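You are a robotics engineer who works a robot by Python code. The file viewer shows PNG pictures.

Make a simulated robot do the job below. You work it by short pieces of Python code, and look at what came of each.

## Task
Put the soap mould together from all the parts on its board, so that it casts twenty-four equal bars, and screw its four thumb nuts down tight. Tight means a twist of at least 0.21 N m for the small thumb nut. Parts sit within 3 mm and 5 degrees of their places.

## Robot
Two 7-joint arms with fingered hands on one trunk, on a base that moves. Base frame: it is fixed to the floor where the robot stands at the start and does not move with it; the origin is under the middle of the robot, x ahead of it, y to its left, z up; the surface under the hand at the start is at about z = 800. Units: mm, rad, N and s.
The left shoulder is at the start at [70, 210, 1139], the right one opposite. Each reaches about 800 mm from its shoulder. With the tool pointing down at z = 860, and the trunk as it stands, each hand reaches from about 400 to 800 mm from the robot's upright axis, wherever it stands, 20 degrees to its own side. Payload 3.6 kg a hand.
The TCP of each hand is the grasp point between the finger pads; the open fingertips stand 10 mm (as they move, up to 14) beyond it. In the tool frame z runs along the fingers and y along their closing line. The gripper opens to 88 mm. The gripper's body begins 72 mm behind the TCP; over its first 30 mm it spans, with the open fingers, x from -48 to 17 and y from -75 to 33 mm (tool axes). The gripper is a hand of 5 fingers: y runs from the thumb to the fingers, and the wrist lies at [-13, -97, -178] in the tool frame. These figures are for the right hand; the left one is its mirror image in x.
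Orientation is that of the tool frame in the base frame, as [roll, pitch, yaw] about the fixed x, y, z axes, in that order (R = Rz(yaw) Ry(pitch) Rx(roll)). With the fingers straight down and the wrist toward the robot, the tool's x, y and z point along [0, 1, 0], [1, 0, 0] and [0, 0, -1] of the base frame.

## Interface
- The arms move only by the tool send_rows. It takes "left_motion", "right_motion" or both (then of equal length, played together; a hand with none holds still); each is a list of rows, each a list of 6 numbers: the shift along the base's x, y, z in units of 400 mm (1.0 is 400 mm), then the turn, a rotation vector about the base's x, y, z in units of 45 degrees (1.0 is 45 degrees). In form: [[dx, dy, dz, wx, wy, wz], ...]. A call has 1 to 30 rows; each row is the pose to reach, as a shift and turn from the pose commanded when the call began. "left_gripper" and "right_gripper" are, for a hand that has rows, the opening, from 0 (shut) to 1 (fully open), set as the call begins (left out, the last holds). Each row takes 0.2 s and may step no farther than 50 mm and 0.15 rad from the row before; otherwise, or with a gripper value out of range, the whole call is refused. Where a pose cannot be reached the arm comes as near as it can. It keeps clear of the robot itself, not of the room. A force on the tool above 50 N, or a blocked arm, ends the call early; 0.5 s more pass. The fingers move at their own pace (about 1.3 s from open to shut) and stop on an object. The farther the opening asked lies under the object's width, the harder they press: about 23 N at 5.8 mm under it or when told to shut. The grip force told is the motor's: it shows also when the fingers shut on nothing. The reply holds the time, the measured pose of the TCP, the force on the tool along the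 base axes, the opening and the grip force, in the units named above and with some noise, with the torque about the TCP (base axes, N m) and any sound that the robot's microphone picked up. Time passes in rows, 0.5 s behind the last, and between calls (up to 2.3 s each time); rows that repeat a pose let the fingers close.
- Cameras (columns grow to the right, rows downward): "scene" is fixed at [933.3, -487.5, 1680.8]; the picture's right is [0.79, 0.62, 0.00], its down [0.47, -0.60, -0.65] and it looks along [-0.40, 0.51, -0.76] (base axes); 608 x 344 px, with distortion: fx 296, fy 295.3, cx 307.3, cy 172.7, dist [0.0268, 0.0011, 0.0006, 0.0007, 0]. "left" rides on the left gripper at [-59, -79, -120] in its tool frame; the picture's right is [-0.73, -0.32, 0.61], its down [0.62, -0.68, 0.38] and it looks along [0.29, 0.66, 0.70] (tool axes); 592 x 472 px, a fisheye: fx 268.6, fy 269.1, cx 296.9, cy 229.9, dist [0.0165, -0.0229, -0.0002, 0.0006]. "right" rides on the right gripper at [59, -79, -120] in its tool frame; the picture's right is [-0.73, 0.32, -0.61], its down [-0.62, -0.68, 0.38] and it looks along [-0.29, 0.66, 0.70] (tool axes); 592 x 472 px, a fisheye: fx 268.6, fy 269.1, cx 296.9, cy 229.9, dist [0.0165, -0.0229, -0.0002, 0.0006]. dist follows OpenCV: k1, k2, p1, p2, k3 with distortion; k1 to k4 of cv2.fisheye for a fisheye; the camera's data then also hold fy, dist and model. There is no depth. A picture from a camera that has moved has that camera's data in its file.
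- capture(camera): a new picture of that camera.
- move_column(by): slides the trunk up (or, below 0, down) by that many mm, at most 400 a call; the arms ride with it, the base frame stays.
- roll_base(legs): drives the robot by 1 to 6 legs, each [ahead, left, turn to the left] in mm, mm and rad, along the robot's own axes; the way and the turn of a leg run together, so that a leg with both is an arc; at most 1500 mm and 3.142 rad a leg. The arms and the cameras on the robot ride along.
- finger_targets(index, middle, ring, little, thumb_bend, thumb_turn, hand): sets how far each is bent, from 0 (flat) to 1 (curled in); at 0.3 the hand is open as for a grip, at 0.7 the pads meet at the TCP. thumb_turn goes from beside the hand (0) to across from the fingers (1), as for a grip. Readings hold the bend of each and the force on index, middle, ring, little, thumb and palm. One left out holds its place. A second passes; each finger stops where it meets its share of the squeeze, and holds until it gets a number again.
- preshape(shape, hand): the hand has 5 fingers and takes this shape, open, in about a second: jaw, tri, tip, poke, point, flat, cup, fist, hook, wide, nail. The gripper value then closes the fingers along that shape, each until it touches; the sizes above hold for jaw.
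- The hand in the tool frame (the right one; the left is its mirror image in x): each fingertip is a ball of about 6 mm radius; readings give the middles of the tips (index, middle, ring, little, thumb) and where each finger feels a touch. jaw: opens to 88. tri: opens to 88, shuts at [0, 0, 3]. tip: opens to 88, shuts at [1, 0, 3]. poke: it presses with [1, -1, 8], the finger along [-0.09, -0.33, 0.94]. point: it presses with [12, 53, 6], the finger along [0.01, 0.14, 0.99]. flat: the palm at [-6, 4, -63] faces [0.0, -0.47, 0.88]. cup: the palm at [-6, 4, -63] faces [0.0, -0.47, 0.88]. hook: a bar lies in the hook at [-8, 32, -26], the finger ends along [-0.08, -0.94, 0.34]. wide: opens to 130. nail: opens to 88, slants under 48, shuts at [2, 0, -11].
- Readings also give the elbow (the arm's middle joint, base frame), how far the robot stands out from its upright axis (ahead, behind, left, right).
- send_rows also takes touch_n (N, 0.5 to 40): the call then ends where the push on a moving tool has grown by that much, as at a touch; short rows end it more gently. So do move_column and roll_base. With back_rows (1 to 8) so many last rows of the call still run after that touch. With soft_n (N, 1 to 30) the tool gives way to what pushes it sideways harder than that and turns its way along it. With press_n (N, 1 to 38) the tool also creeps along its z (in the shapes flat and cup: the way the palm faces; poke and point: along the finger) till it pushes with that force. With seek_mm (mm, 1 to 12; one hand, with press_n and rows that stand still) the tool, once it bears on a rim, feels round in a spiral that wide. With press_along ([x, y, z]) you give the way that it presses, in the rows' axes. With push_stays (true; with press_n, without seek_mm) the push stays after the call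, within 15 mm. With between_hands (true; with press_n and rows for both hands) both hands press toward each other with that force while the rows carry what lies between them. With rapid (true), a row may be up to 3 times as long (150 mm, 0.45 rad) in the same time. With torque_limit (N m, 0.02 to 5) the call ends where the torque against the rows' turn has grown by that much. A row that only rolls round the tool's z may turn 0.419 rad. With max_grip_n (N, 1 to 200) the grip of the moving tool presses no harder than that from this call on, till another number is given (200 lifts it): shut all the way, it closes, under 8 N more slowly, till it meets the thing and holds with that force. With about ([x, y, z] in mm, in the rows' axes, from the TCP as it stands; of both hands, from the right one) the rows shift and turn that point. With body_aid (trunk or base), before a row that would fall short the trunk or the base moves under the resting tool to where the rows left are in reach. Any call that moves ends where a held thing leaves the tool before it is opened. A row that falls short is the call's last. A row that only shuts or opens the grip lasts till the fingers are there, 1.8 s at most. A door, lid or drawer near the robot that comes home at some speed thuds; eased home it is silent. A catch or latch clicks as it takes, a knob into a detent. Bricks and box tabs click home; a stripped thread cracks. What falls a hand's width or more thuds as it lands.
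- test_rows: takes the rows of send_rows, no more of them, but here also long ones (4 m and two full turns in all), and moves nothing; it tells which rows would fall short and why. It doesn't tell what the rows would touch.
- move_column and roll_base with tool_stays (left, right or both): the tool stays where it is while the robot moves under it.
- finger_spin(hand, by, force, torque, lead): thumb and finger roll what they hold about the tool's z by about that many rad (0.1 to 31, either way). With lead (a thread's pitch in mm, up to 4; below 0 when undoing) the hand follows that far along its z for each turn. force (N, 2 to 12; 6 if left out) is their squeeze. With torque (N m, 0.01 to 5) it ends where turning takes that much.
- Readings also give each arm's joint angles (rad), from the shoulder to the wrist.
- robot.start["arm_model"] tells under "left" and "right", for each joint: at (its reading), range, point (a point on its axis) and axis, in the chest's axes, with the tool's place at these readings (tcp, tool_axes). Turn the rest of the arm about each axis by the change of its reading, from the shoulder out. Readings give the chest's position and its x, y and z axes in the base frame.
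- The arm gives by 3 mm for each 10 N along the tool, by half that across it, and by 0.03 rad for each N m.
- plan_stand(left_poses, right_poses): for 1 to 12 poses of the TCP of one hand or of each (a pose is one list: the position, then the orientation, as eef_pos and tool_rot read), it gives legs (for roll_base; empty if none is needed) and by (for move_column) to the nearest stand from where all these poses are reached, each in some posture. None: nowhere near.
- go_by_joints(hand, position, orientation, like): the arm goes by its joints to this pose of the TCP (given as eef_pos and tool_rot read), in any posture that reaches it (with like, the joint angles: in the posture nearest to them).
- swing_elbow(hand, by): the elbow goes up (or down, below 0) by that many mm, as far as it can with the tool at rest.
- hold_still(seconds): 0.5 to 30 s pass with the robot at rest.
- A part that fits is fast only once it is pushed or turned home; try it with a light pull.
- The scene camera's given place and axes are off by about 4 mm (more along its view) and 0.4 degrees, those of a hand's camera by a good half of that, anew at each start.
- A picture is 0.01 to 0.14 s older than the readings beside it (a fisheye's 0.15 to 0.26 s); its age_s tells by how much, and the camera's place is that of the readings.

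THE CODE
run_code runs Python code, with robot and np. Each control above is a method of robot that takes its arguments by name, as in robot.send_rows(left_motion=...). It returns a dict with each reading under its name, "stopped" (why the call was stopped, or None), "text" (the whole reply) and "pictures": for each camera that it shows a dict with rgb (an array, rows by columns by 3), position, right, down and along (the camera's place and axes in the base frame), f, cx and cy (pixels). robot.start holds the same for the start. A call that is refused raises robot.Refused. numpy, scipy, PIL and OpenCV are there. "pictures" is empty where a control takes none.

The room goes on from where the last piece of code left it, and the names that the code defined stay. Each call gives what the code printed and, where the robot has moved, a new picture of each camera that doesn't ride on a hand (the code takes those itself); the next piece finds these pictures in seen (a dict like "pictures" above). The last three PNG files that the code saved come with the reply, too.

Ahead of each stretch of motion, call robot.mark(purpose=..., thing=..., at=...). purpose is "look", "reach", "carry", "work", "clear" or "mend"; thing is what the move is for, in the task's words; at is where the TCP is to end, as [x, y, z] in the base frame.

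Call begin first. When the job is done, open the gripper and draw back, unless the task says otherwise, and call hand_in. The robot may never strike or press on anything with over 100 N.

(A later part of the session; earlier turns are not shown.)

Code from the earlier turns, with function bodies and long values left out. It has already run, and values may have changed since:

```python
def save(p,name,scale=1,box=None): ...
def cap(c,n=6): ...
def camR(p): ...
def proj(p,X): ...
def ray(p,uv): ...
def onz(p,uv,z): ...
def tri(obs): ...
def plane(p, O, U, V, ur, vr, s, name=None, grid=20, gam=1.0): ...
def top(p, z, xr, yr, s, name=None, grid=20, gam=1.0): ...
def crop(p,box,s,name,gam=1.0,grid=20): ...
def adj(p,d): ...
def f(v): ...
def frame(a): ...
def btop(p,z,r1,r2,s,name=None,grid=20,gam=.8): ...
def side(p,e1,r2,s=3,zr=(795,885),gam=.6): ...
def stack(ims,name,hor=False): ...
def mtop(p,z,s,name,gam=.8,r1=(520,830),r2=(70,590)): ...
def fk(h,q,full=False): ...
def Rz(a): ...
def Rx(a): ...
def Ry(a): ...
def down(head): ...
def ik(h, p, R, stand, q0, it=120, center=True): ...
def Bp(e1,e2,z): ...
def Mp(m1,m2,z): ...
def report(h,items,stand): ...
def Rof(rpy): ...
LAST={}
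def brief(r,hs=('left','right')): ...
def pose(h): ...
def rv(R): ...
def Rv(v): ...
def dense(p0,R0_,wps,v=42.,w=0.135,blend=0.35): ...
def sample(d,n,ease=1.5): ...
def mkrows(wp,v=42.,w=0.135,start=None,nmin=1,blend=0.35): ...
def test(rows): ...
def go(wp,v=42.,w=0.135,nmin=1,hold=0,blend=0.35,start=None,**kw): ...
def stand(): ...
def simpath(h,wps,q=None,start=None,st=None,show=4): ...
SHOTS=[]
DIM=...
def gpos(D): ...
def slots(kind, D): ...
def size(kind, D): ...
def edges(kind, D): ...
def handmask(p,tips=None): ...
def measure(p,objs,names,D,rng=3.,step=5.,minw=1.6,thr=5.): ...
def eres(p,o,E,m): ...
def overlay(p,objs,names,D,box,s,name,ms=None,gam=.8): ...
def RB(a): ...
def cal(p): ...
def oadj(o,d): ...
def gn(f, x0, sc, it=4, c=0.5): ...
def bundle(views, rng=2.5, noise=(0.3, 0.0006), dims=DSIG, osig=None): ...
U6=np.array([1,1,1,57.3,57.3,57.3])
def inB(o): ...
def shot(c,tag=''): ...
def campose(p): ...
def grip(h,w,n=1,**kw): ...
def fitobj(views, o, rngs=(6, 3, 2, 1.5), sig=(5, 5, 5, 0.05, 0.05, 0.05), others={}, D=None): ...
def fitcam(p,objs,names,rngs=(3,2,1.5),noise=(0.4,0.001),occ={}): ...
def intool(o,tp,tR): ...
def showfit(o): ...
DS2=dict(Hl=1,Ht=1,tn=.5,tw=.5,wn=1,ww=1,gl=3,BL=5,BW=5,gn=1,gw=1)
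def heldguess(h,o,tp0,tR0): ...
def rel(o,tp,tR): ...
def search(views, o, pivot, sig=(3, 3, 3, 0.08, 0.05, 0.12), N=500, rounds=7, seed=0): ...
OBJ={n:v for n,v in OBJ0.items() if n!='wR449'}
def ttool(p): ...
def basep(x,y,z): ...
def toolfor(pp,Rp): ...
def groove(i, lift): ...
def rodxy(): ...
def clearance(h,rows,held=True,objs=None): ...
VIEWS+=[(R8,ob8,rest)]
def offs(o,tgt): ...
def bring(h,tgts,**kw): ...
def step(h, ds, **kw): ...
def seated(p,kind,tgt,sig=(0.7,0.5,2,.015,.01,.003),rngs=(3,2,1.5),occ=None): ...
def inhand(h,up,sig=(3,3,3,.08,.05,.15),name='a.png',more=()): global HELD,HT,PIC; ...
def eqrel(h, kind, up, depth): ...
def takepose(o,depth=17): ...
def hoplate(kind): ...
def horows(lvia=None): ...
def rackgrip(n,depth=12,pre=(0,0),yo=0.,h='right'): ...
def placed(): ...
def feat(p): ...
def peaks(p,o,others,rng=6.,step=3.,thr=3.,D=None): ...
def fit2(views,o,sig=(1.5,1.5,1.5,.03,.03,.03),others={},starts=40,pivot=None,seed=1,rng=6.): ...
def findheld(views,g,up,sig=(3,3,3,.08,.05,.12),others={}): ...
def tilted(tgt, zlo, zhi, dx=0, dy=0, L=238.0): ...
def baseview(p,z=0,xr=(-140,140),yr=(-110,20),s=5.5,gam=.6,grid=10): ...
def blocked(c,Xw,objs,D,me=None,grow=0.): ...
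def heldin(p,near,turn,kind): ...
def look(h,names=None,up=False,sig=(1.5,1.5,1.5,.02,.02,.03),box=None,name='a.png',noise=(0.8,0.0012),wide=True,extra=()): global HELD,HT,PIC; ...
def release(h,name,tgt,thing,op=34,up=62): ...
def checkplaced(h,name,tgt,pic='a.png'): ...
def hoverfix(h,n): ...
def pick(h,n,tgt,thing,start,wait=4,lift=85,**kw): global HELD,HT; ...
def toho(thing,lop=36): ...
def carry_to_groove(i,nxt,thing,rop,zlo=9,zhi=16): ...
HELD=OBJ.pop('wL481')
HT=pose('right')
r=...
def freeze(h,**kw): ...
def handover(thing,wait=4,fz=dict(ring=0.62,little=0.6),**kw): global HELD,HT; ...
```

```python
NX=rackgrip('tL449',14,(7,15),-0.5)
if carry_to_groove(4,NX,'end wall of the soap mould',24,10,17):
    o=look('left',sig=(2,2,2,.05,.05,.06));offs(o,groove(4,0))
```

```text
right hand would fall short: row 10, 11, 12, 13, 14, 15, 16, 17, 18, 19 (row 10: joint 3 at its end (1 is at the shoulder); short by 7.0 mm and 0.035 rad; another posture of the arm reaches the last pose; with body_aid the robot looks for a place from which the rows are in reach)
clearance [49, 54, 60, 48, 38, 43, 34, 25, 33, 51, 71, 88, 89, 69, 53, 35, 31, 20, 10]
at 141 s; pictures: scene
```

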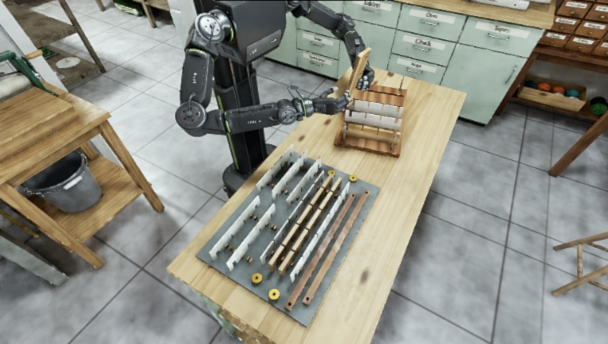

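```python
print(LAST['right_joint angles'])
def carry_to_groove(i,nxt,thing,rop,zlo=9,zhi=16):
    pa,Ra_=toolfor(*groove(i,105));pb,Rb_=toolfor(*tilted(groove(i,0),zlo,zhi,-1.0));q,Q=pose('left')
    opts=[(.5,.55,0,1035,0),(.6,.3,30,1040,0),(.4,.7,40,1030,0),(.7,.4,60,1020,-15),(.5,.5,60,1010,-20),(.5,.5,0,1010,-25),(.8,.3,0,1040,-10),(.5,.5,40,1010,15)]
    for f,g,dx,z,yw in opts:
        wp={'left':[(pa,Ra_),(pb,Rb_)]}
        if nxt is not None:
            pg,Rg=nxt;p,R=pose('right');m=p+(pg-p)*f+[dx,0,0];m[2]=z
            wp['right']=[(m,Rz(yw)@Rv(rv(Rg@R.T)*g)@R),(pg+[0,0,80],Rg),(pg+[0,0,30],Rg)]
        rows=mkrows(wp,v=40,w=0.125);t=robot.test_rows(**rows)['text'];print(t.split('\n')[0][:110])
        if 'every row is in reach' in t: break
    c=clearance('left',rows)
    if min(c[:-3])>12 and 'every row is in reach' in t:
        robot.mark(purpose='carry',thing=thing,at=list(pb))
        kw={'right_gripper':rop/88} if nxt is not None else {}
        for k in rows: rows[k]+=[rows[k][-1]]*2
        r=robot.send_rows(**rows,**kw);brief(r);print(r['left_fingertips'],r['left_joint angles'],r['right_joint angles']);return True
if carry_to_groove(4,NX,'end wall of the soap mould',24,10,17):
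    o=look('left',sig=(2,2,2,.05,.05,.06));offs(o,groove(4,0))
```

```text
[0.707, 0.888, -0.997, 1.958, 0.843, 0.033, 1.756]
right hand would fall short: row 11, 12, 13, 14, 15, 16, 17, 18, 19 (row 11: joint 3, 7 at its end (1 is at th
right hand would fall short: row 13, 14, 15, 16, 17, 18, 19 (row 13: joint 3, 7 at its end (1 is at the should
every row is in reach
clearance [49, 54, 60, 48, 38, 43, 34, 25, 33, 51, 71, 88, 89, 69, 53, 35, 31, 20, 10]
t 145.7 stopped: None
  left [440.8 722.1 892.7] [3.124 0.075 0.174] F [-1.2, -0.5, 0.2] T [0.01, -0.01, -0.01] w 4.6 grip 21.5 [13.8, 4.3, 3.0, 0.0, 21.3, 0.0]
  right [447.   38.5 890.6] [3.021 0.023 1.98 ] F [-0.2, -0.2, -0.5] T [0.0, 0.01, -0.02] w 24.5 grip 0.0 [0.0, 0.1, 0.0, 0.0, 0.1, 0.0]
  | left joints allow a turn about the tool's z of: [0.175, -3.316]
  | right joints allow a turn about the tool's z of: [2.269, -0.175]
[[-4.8, 9.6, 3.5], [8.6, 6.9, 3.1], [23.3, 2.9, 0.8], [35.7, 21.9, -9.8], [-1.4, -9.8, 1.7]] [1.096, 1.169, -1.368, 1.194, 2.185, -1.286, -1.559] [1.669, 1.271, -2.234, 2.021, 0.583, -0.429, 0.972]
  fit n 232 mad 0.18 inl 0.80 sd [0.1  0.08 0.12 0.09 0.08 0.05]
  scores [np.float64(0.68), np.float64(0.67)]
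cam [ 0.32  0.   -1.17 -0.08  0.05 -0.02] sd [0.29 0.25 0.16 0.05 0.05 0.04] n 438 mad 0.37
  fit n 232 mad 0.18 inl 0.81 sd [0.1  0.08 0.12 0.09 0.08 0.05]
  in tool: near edge [ -3.14   1.3  -13.53] turn deg [  1.17   3.66 -14.23]
    bottom end - [ 2.65 -1.81 16.16]
    bottom mid   [ 2.58  2.18 14.93]
    bottom end + [ 2.5   6.17 13.69]
    top mid      [ 3.31  1.27 14.92]
    turn (base axes, deg) [0.78 0.61 1.91]
at 146 s; pictures: scene, a.png
```

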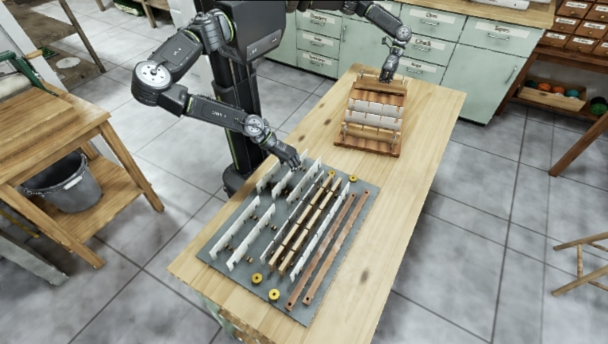

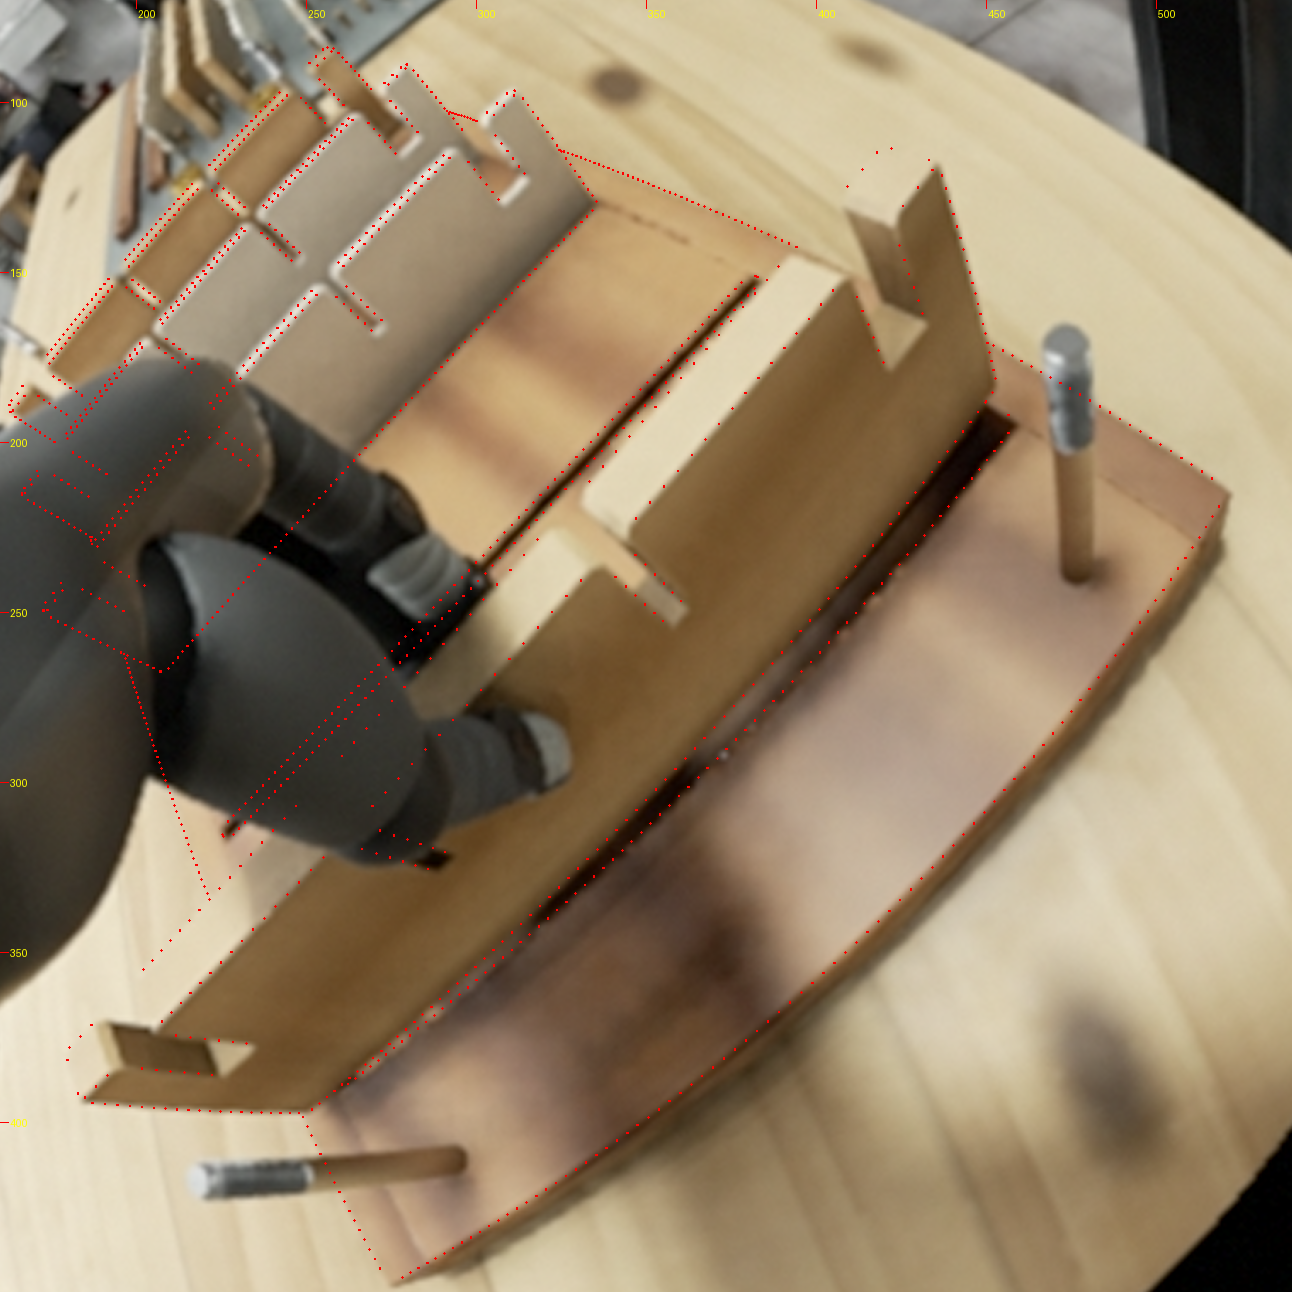

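```python
lp=[p for p in SHOTS if p['cam']=='left']
print([(i,p['tp'].round(0).tolist()) for i,p in enumerate(lp) if i>18 and p['tp'][2]>915 and p['tp'][2]<930])
chk=[p for i,p in enumerate(lp) if i>18 and 915<p['tp'][2]<930]
VIEWS.append((chk[0],{n:OBJ[n] for n in ('base','W0','T1')},['base','W0','T1']))
VIEWS.append((chk[1],{n:OBJ[n] for n in ('base','W0','T1','T2')},['base','W0','T1','T2']))
ob={n:OBJ[n] for n in ('base','W0','T1','T2')};HELD['sig']=np.array([2,2,2,.02,.02,.02]);ob['held']=HELD
VIEWS.append((PIC,ob,list(ob)))
for rng in (2.5,1.5): bundle(VIEWS,rng,dims=DS2,noise=(0.9,0.0012))
for p,_,_ in VIEWS[-4:]:print(p['dn']*U6)
print({k:round(float(v),2) for k,v in DIM.items()});print(OBJ['base']['p'],np.degrees(rv(OBJ['base']['R'])))
for i,n in enumerate(('W0','T1','T2')): offs(OBJ[n],groove(i,-11.5))
HT=ttool(PIC);offs(HELD,groove(4,0))
q=cal(PIC);overlay(q,ob,list(ob),DIM,(160,70,540,450),3.6,'a.png',measure(q,ob,list(ob),DIM,1.5))
```

```text
[(25, [536.0, 484.0, 925.0]), (36, [504.0, 560.0, 924.0])]
n 18520 mad 0.181 CAL [-0.21  0.58 -1.93  0.04 -0.01 -0.08] [ 0.17  1.05  4.49 -0.29  0.08  0.15] sd [0.42 0.38 0.44 0.03 0.04 0.04] [0.49 0.51 0.56 0.04 0.04 0.04]
n 18002 mad 0.175 CAL [-0.29  0.56 -2.    0.03  0.   -0.08] [ 0.23  1.01  4.43 -0.3   0.07  0.14] sd [0.42 0.38 0.44 0.03 0.04 0.04] [0.49 0.51 0.56 0.04 0.04 0.04]
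[-0.64  0.01 -1.51  0.   -0.05 -0.04]
[-0.07  0.83  0.68 -0.03 -0.    0.01]
[ 0.78  0.46  1.   -0.01  0.01  0.01]
[ 0.08 -0.16 -1.26 -0.05  0.03 -0.03]
{'Ls': 238.2, 'Ll': 388.2, 'Hl': 55.22, 'Ht': 67.15, 'tn': 4.43, 'tw': 12.41, 'sn': 31.0, 'sw': 97.0, 'pit': 42.0, 'wn': 4.67, 'ww': 12.95, 'sd': 27.5, 'gl': 239.23, 'BL': 462.74, 'BW': 269.73, 'rx': 98.5, 'ry': 213.0, 'rh': 81.0, 'gn': 5.58, 'gw': 13.17}
[502.04 560.13 823.52] [ 0.   -0.   22.21]
    bottom end - [ 0.61 -0.5   0.65]
    bottom mid   [ 0.61 -0.78  0.3 ]
    bottom end + [ 0.61 -1.06 -0.05]
    top mid      [ 0.81 -0.3   0.3 ]
    turn (base axes, deg) [-0.41  0.17 -0.13]
    bottom end - [ 0.59 -1.62  0.54]
    bottom mid   [ 0.59 -1.14  0.72]
    bottom end + [ 0.59 -0.66  0.9 ]
    top mid      [0.49 0.04 0.71]
    turn (base axes, deg) [-1.01 -0.09  0.23]
    bottom end - [ 0.04 -1.29  0.29]
    bottom mid   [ 0.04 -0.99  0.68]
    bottom end + [ 0.04 -0.69  1.06]
    top mid      [-0.18 -0.09  0.67]
    turn (base axes, deg) [-0.77 -0.19  0.14]
    bottom end - [ 2.73 -1.93 16.21]
    bottom mid   [ 2.66  2.08 14.93]
    bottom end + [ 2.58  6.1  13.65]
    top mid      [ 3.41  1.12 14.92]
    turn (base axes, deg) [0.84 0.63 1.93]
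at 146 s; pictures: a.png
```

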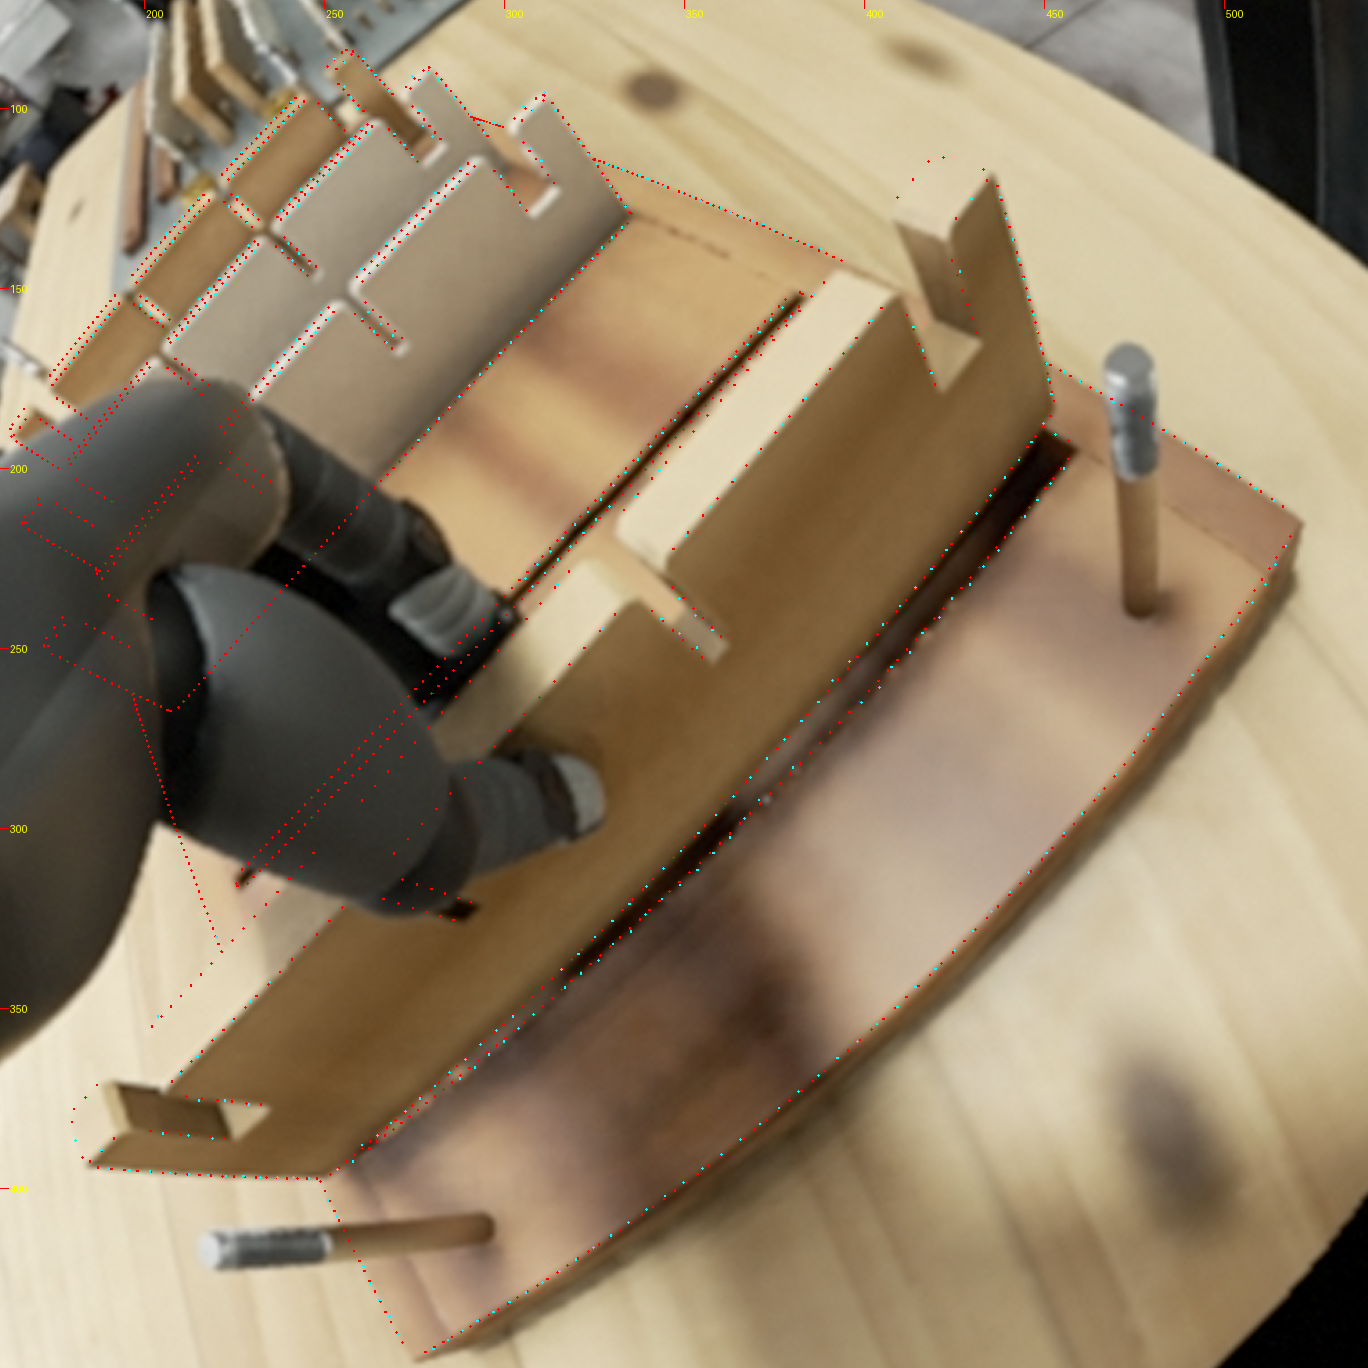

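```python
r=bring('left',[tilted(groove(4,0),2.8,9.8,-1.0)],v=3.5,w=0.012,hold=2)
o=look('left',wide=False);offs(o,groove(4,0));print(LAST['left_fingertips'])
```

```text
t 147.1 stopped: None
  left [439.5 718.4 883. ] [3.103 0.093 0.139] F [0.2, -0.6, -0.6] T [-0.01, -0.03, -0.02] w 4.6 grip 21.3 [13.8, 4.4, 3.0, 0.1, 21.4, 0.0]
  | left joints allow a turn about the tool's z of: [0.175, -2.443]
cam [ 1.17  0.24 -0.74 -0.08  0.08  0.  ] sd [0.28 0.25 0.15 0.05 0.05 0.04] n 473 mad 0.30
  fit n 232 mad 0.11 inl 0.89 sd [0.1  0.08 0.12 0.09 0.07 0.05]
  in tool: near edge [ -3.24   1.27 -13.3 ] turn deg [  1.29   3.76 -14.27]
    bottom end - [-1.17 -1.17  9.17]
    bottom mid   [-1.23 -0.86  5.51]
    bottom end + [-1.28 -0.56  1.85]
    top mid      [ 0.84 -0.94  5.48]
    turn (base axes, deg) [0.07 1.76 0.15]
[[-4.8, 9.6, 3.5], [8.6, 6.9, 3.1], [23.3, 2.9, 0.8], [35.7, 21.9, -9.8], [-1.4, -9.8, 1.7]]
at 147 s; pictures: scene, a.png
```

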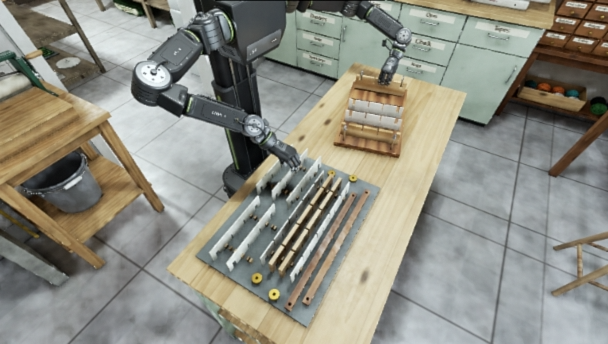

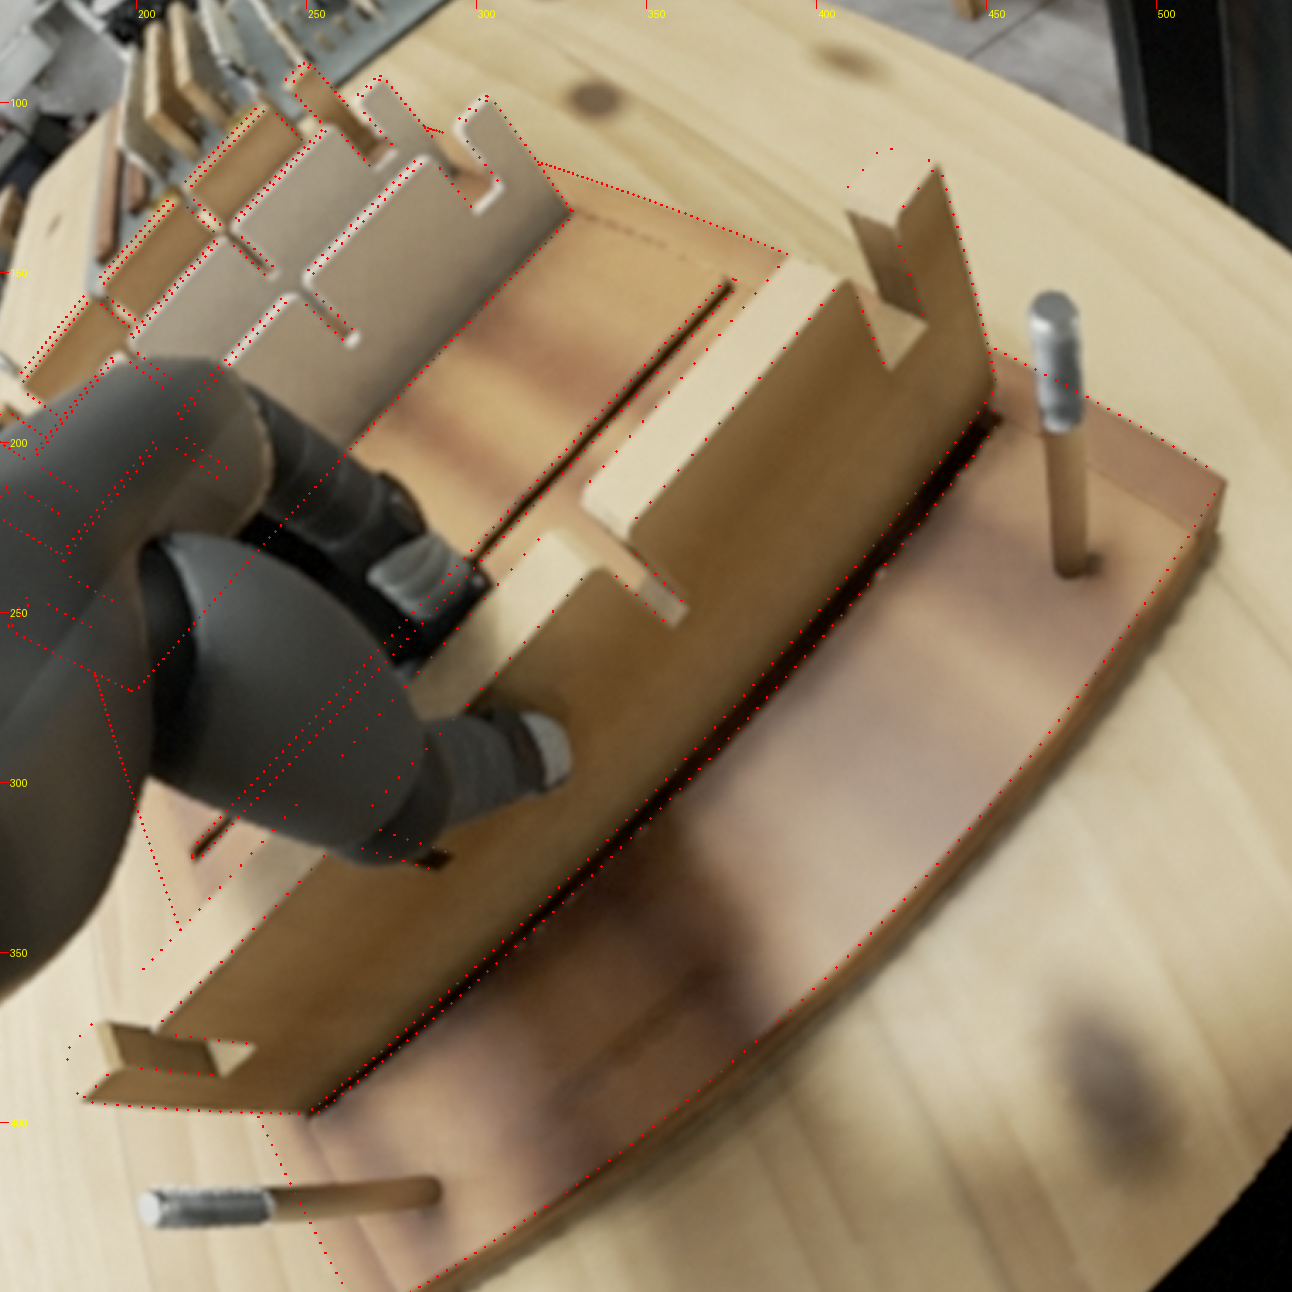

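```python
r=step('left',[(0,.3,-.6),(0,.4,-1.6),(0,.4,-2.8),(0,.5,-4),(0,.5,-5),(0,.5,-5),(0,.5,-5)])
o=look('left',wide=False);offs(o,groove(4,0))
```

```text
t 148.6 stopped: None
  left [438.7 719.  878.9] [3.103 0.093 0.141] F [0.0, 0.6, 0.7] T [-0.02, 0.0, 0.01] w 4.6 grip 20.9 [13.9, 4.5, 3.2, 0.0, 21.3, 0.0]
  | left joints allow a turn about the tool's z of: [0.175, -1.047]
   F in mould axes [0.23 0.56 0.7 ] [-0.02  0.01  0.01]
cam [ 0.21  0.6  -0.97 -0.05  0.05  0.05] sd [0.27 0.24 0.15 0.04 0.05 0.04] n 479 mad 0.32
  fit n 206 mad 0.14 inl 0.88 sd [0.1  0.08 0.12 0.1  0.07 0.05]
  in tool: near edge [ -3.3    1.16 -13.42] turn deg [  1.01   3.86 -14.14]
    bottom end - [-2.31 -0.39  4.31]
    bottom mid   [-2.36 -0.14  0.89]
    bottom end + [-2.41  0.11 -2.53]
    top mid      [-0.44  0.15  0.86]
    turn (base axes, deg) [-0.24  1.64  0.12]
at 149 s; pictures: scene, a.png
```

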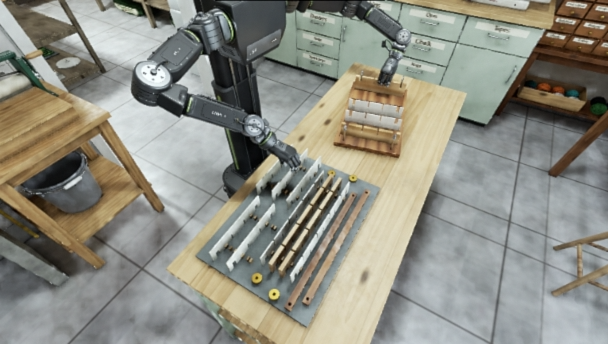

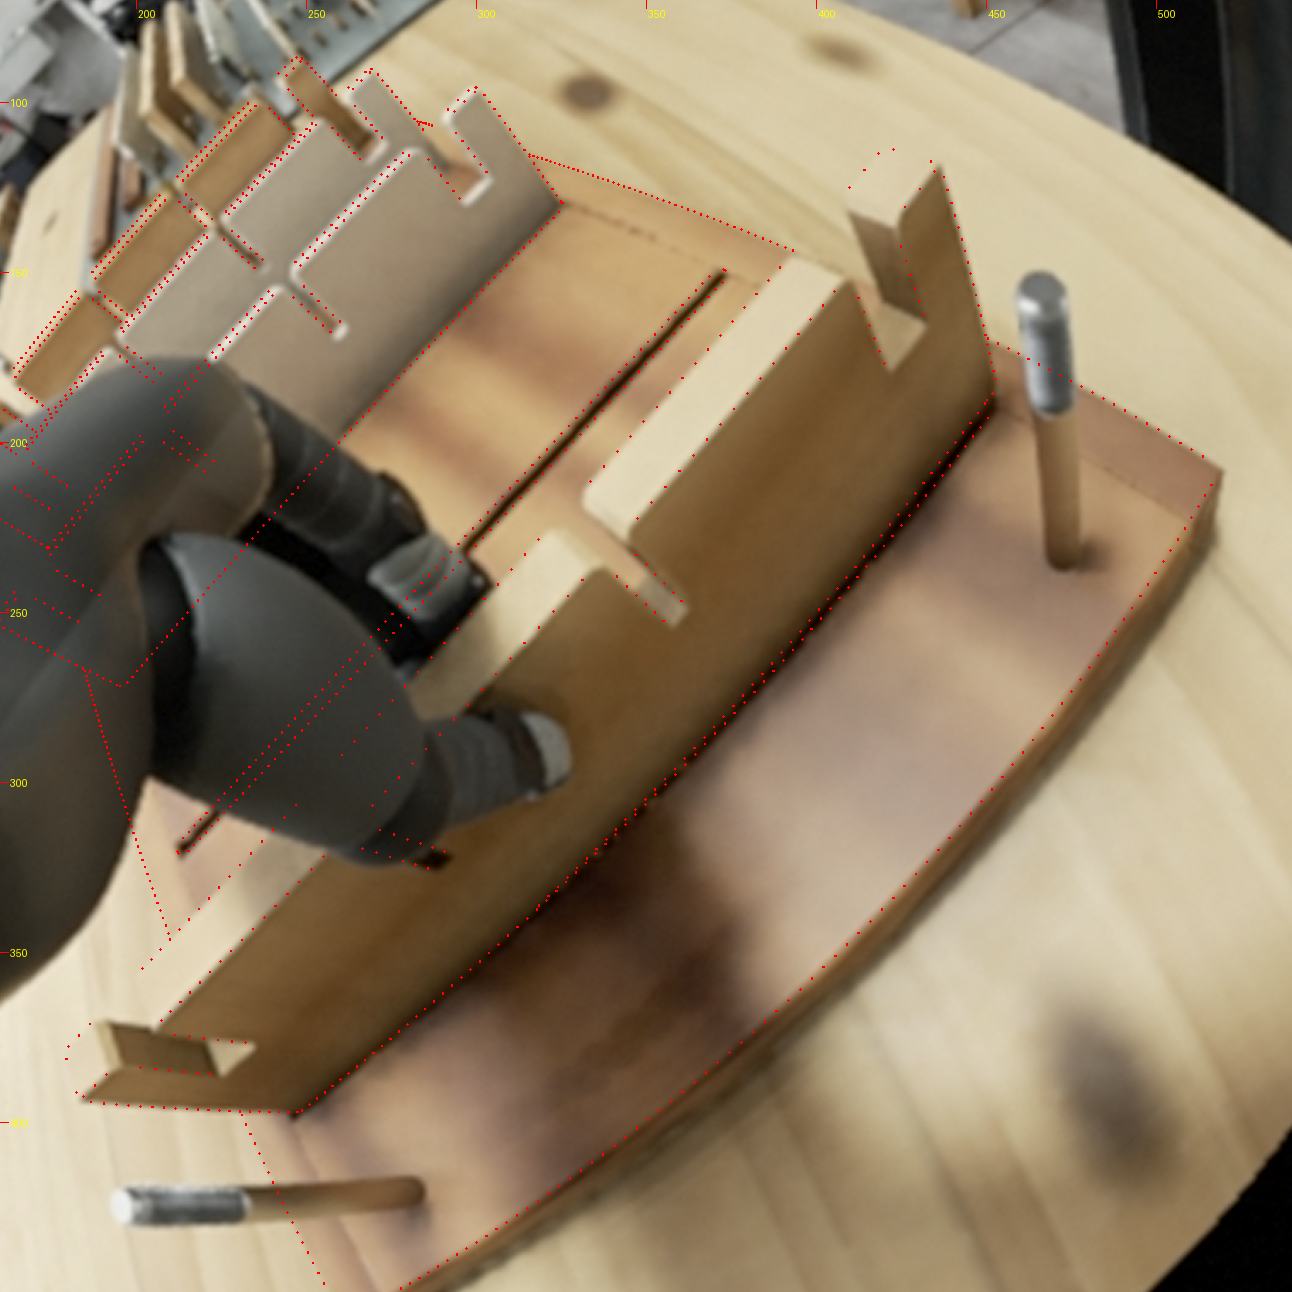

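```python
r=bring('left',[tilted(groove(4,0),-3.6,3.2,1.0,-.2),tilted(groove(4,0),-8.5,-3,1.0,-.2),tilted(groove(4,0),-13,-13,0.5,-.2)],v=1.6,w=0.008,touch_n=5,hold=1)
o=look('left',wide=False);offs(o,groove(4,-11.2))
```

```text
t 151.4 stopped: None
  left [440.  718.  865.5] [3.116 0.068 0.139] F [-0.7, 0.2, 3.7] T [0.0, 0.01, 0.0] w 4.5 grip 22.5 [13.7, 4.8, 3.2, 0.1, 22.3, 0.1]
  | left joints allow a turn about the tool's z of: [0.175, -1.047]
cam [ 0.58  0.97 -0.94 -0.07  0.03  0.05] sd [0.26 0.23 0.14 0.04 0.05 0.04] n 493 mad 0.33
  fit n 148 mad 0.12 inl 0.84 sd [0.11 0.08 0.15 0.23 0.08 0.05]
  in tool: near edge [ -3.8    1.34 -13.6 ] turn deg [  0.88   4.08 -14.32]
    bottom end - [ 0.7  -0.04 -0.08]
    bottom mid   [ 0.7   0.08 -0.22]
    bottom end + [ 0.7   0.2  -0.37]
    top mid      [ 0.78 -0.   -0.22]
    turn (base axes, deg) [0.07 0.07 0.06]
at 151 s; pictures: scene, a.png
```

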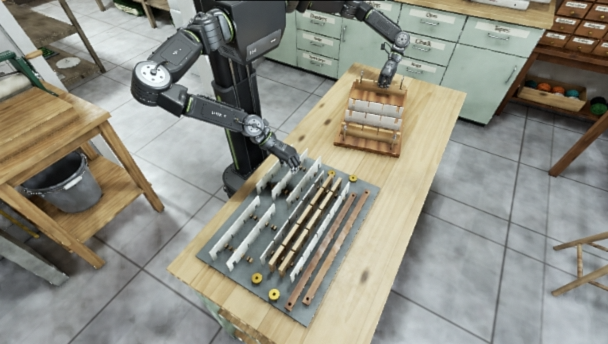

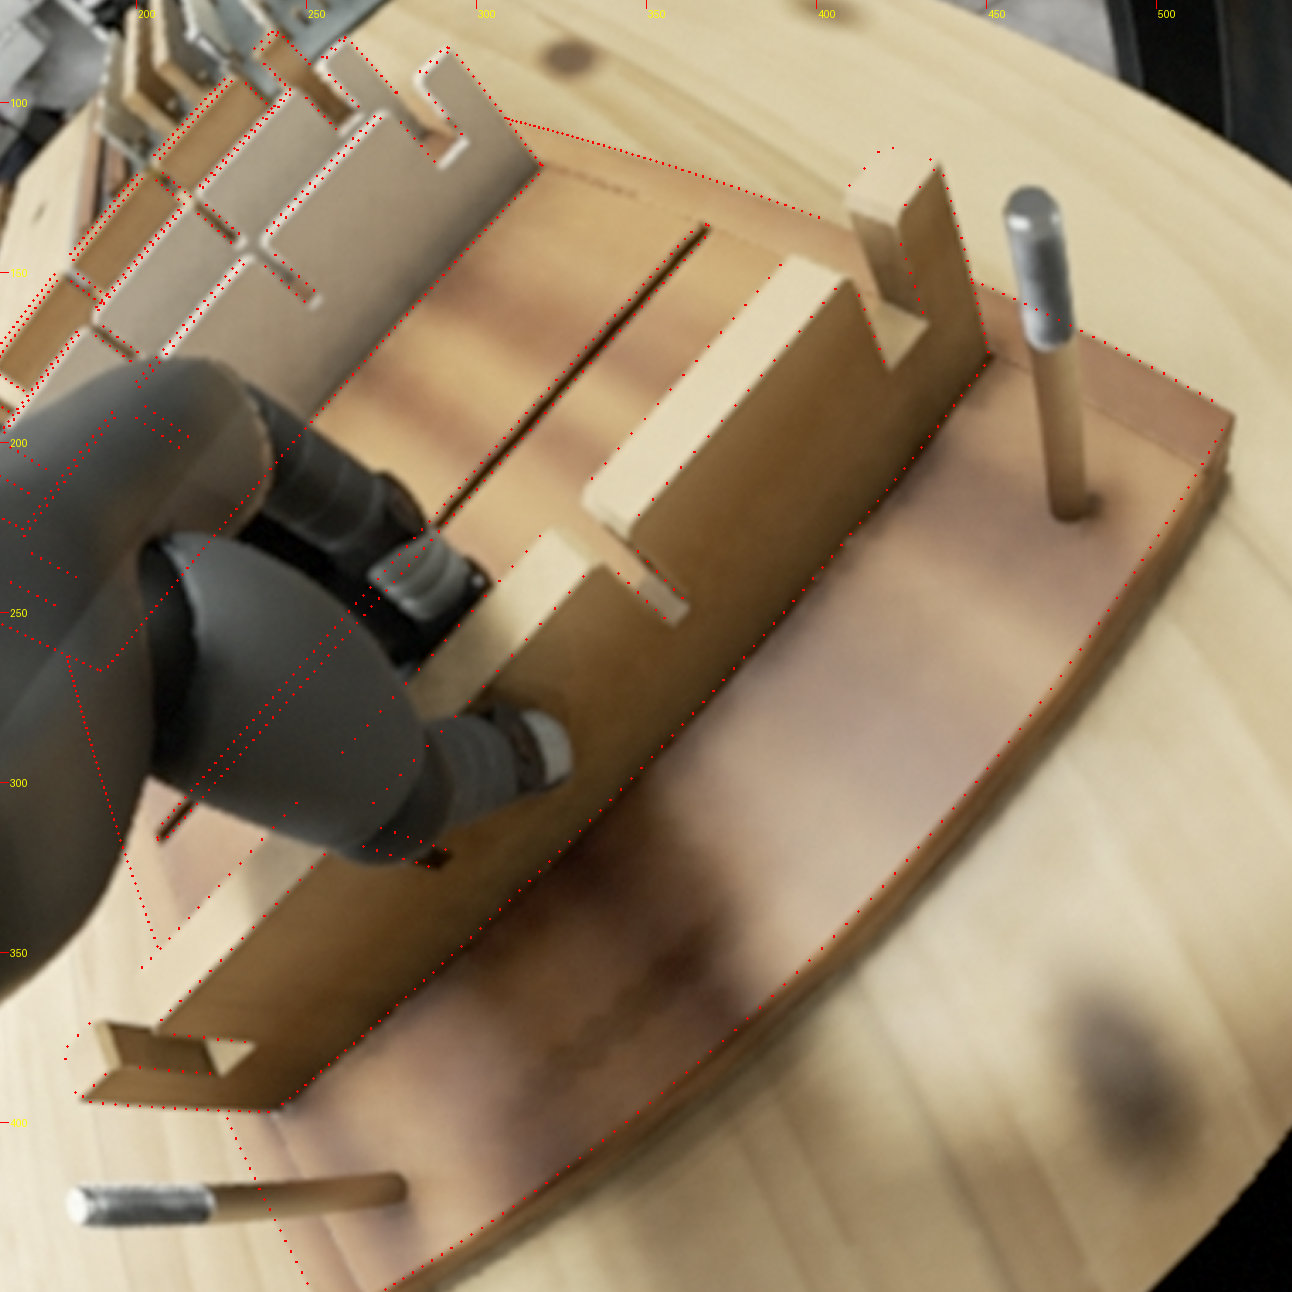

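```python
LROD=PIC
release('left','W4',groove(4,-11.2),'end wall of the soap mould',op=38)
pW4=checkplaced('left','W4',groove(4,-11.2),'b.png')
p=hoverfix('right','tL449')
if pick('right','tL449',NX,'tall cross divider',ttool(p),wait=4): o=inhand('right',True)
```

```text
t 154.7 stopped: None
  left [440.3 719.4 925.4] [3.112 0.064 0.138] F [0.7, -0.6, 0.6] T [0.0, -0.02, 0.01] w 38.6 grip 0.0 [0.0, 0.0, 0.0, 0.1, 0.1, 0.0]
  | left joints allow a turn about the tool's z of: [0.175, -2.269]
cam [ 1.19  0.7  -0.99 -0.05  0.03  0.  ] sd [0.37 0.33 0.17 0.05 0.06 0.05] n 446 mad 0.23
  fit n 168 mad 0.09 inl 0.89 sd [0.1  0.22 0.25 0.26 0.11 0.05]
    bottom end - [ 0.69  0.11 -0.72]
    bottom mid   [ 0.69  0.14 -0.65]
    bottom end + [ 0.69  0.16 -0.58]
    top mid      [ 0.65 -0.16 -0.65]
    turn (base axes, deg) [ 0.25 -0.03  0.01]
cam [-1.67  0.01 -1.05 -0.02 -0.04  0.06] sd [0.18 0.16 0.09 0.03 0.04 0.02] n 849 mad 0.20
t 156.4 stopped: None
  right [447.2  39.1 862.4] [3.024 0.014 1.971] F [-0.5, 0.4, -0.6] T [0.03, -0.03, 0.0] w 24.5 grip 0.1 [0.0, 0.0, 0.0, 0.1, 0.0, 0.0]
  | right joints allow a turn about the tool's z of: [2.269, -0.175]
t 158.4 stopped: None
  right [447.9  38.2 861.8] [3.024 0.014 1.973] F [0.0, -0.4, -1.4] T [0.0, 0.02, 0.04] w 0.1 grip 23.1 [11.8, 5.4, 2.3, 0.0, 19.6, 0.0]
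  | right joints allow a turn about the tool's z of: [2.269, -0.175]
  tips [[4.7, 6.7, 3.8], [-8.0, 5.0, 2.0], [-23.5, 0.8, -0.1], [-36.5, 2.0, -9.7], [1.7, -5.4, 1.9]]
t 160.0 stopped: None
  right [446.9  39.  948.3] [3.024 0.014 1.971] F [0.3, 0.3, -1.2] T [-0.03, 0.02, 0.02] w 0.1 grip 23.2 [14.7, 5.8, 1.8, 0.1, 22.2, 0.1]
  | right joints allow a turn about the tool's z of: [2.443, -0.175]
[[5.5, 6.3, 3.6], [-7.0, 3.7, 1.5], [-23.5, 0.8, -0.1], [-36.5, 2.0, -9.7], [2.0, -4.2, 1.9]]
  fit n 270 mad 0.10 inl 0.91 sd [0.1  0.1  0.09 0.09 0.06 0.06]
  scores [np.float64(0.82), np.float64(0.81)]
  in tool: near edge [  0.61   4.07 -13.33] turn deg [ 9.74  0.21 15.07]
at 160 s; pictures: scene, b.png, a.png
```

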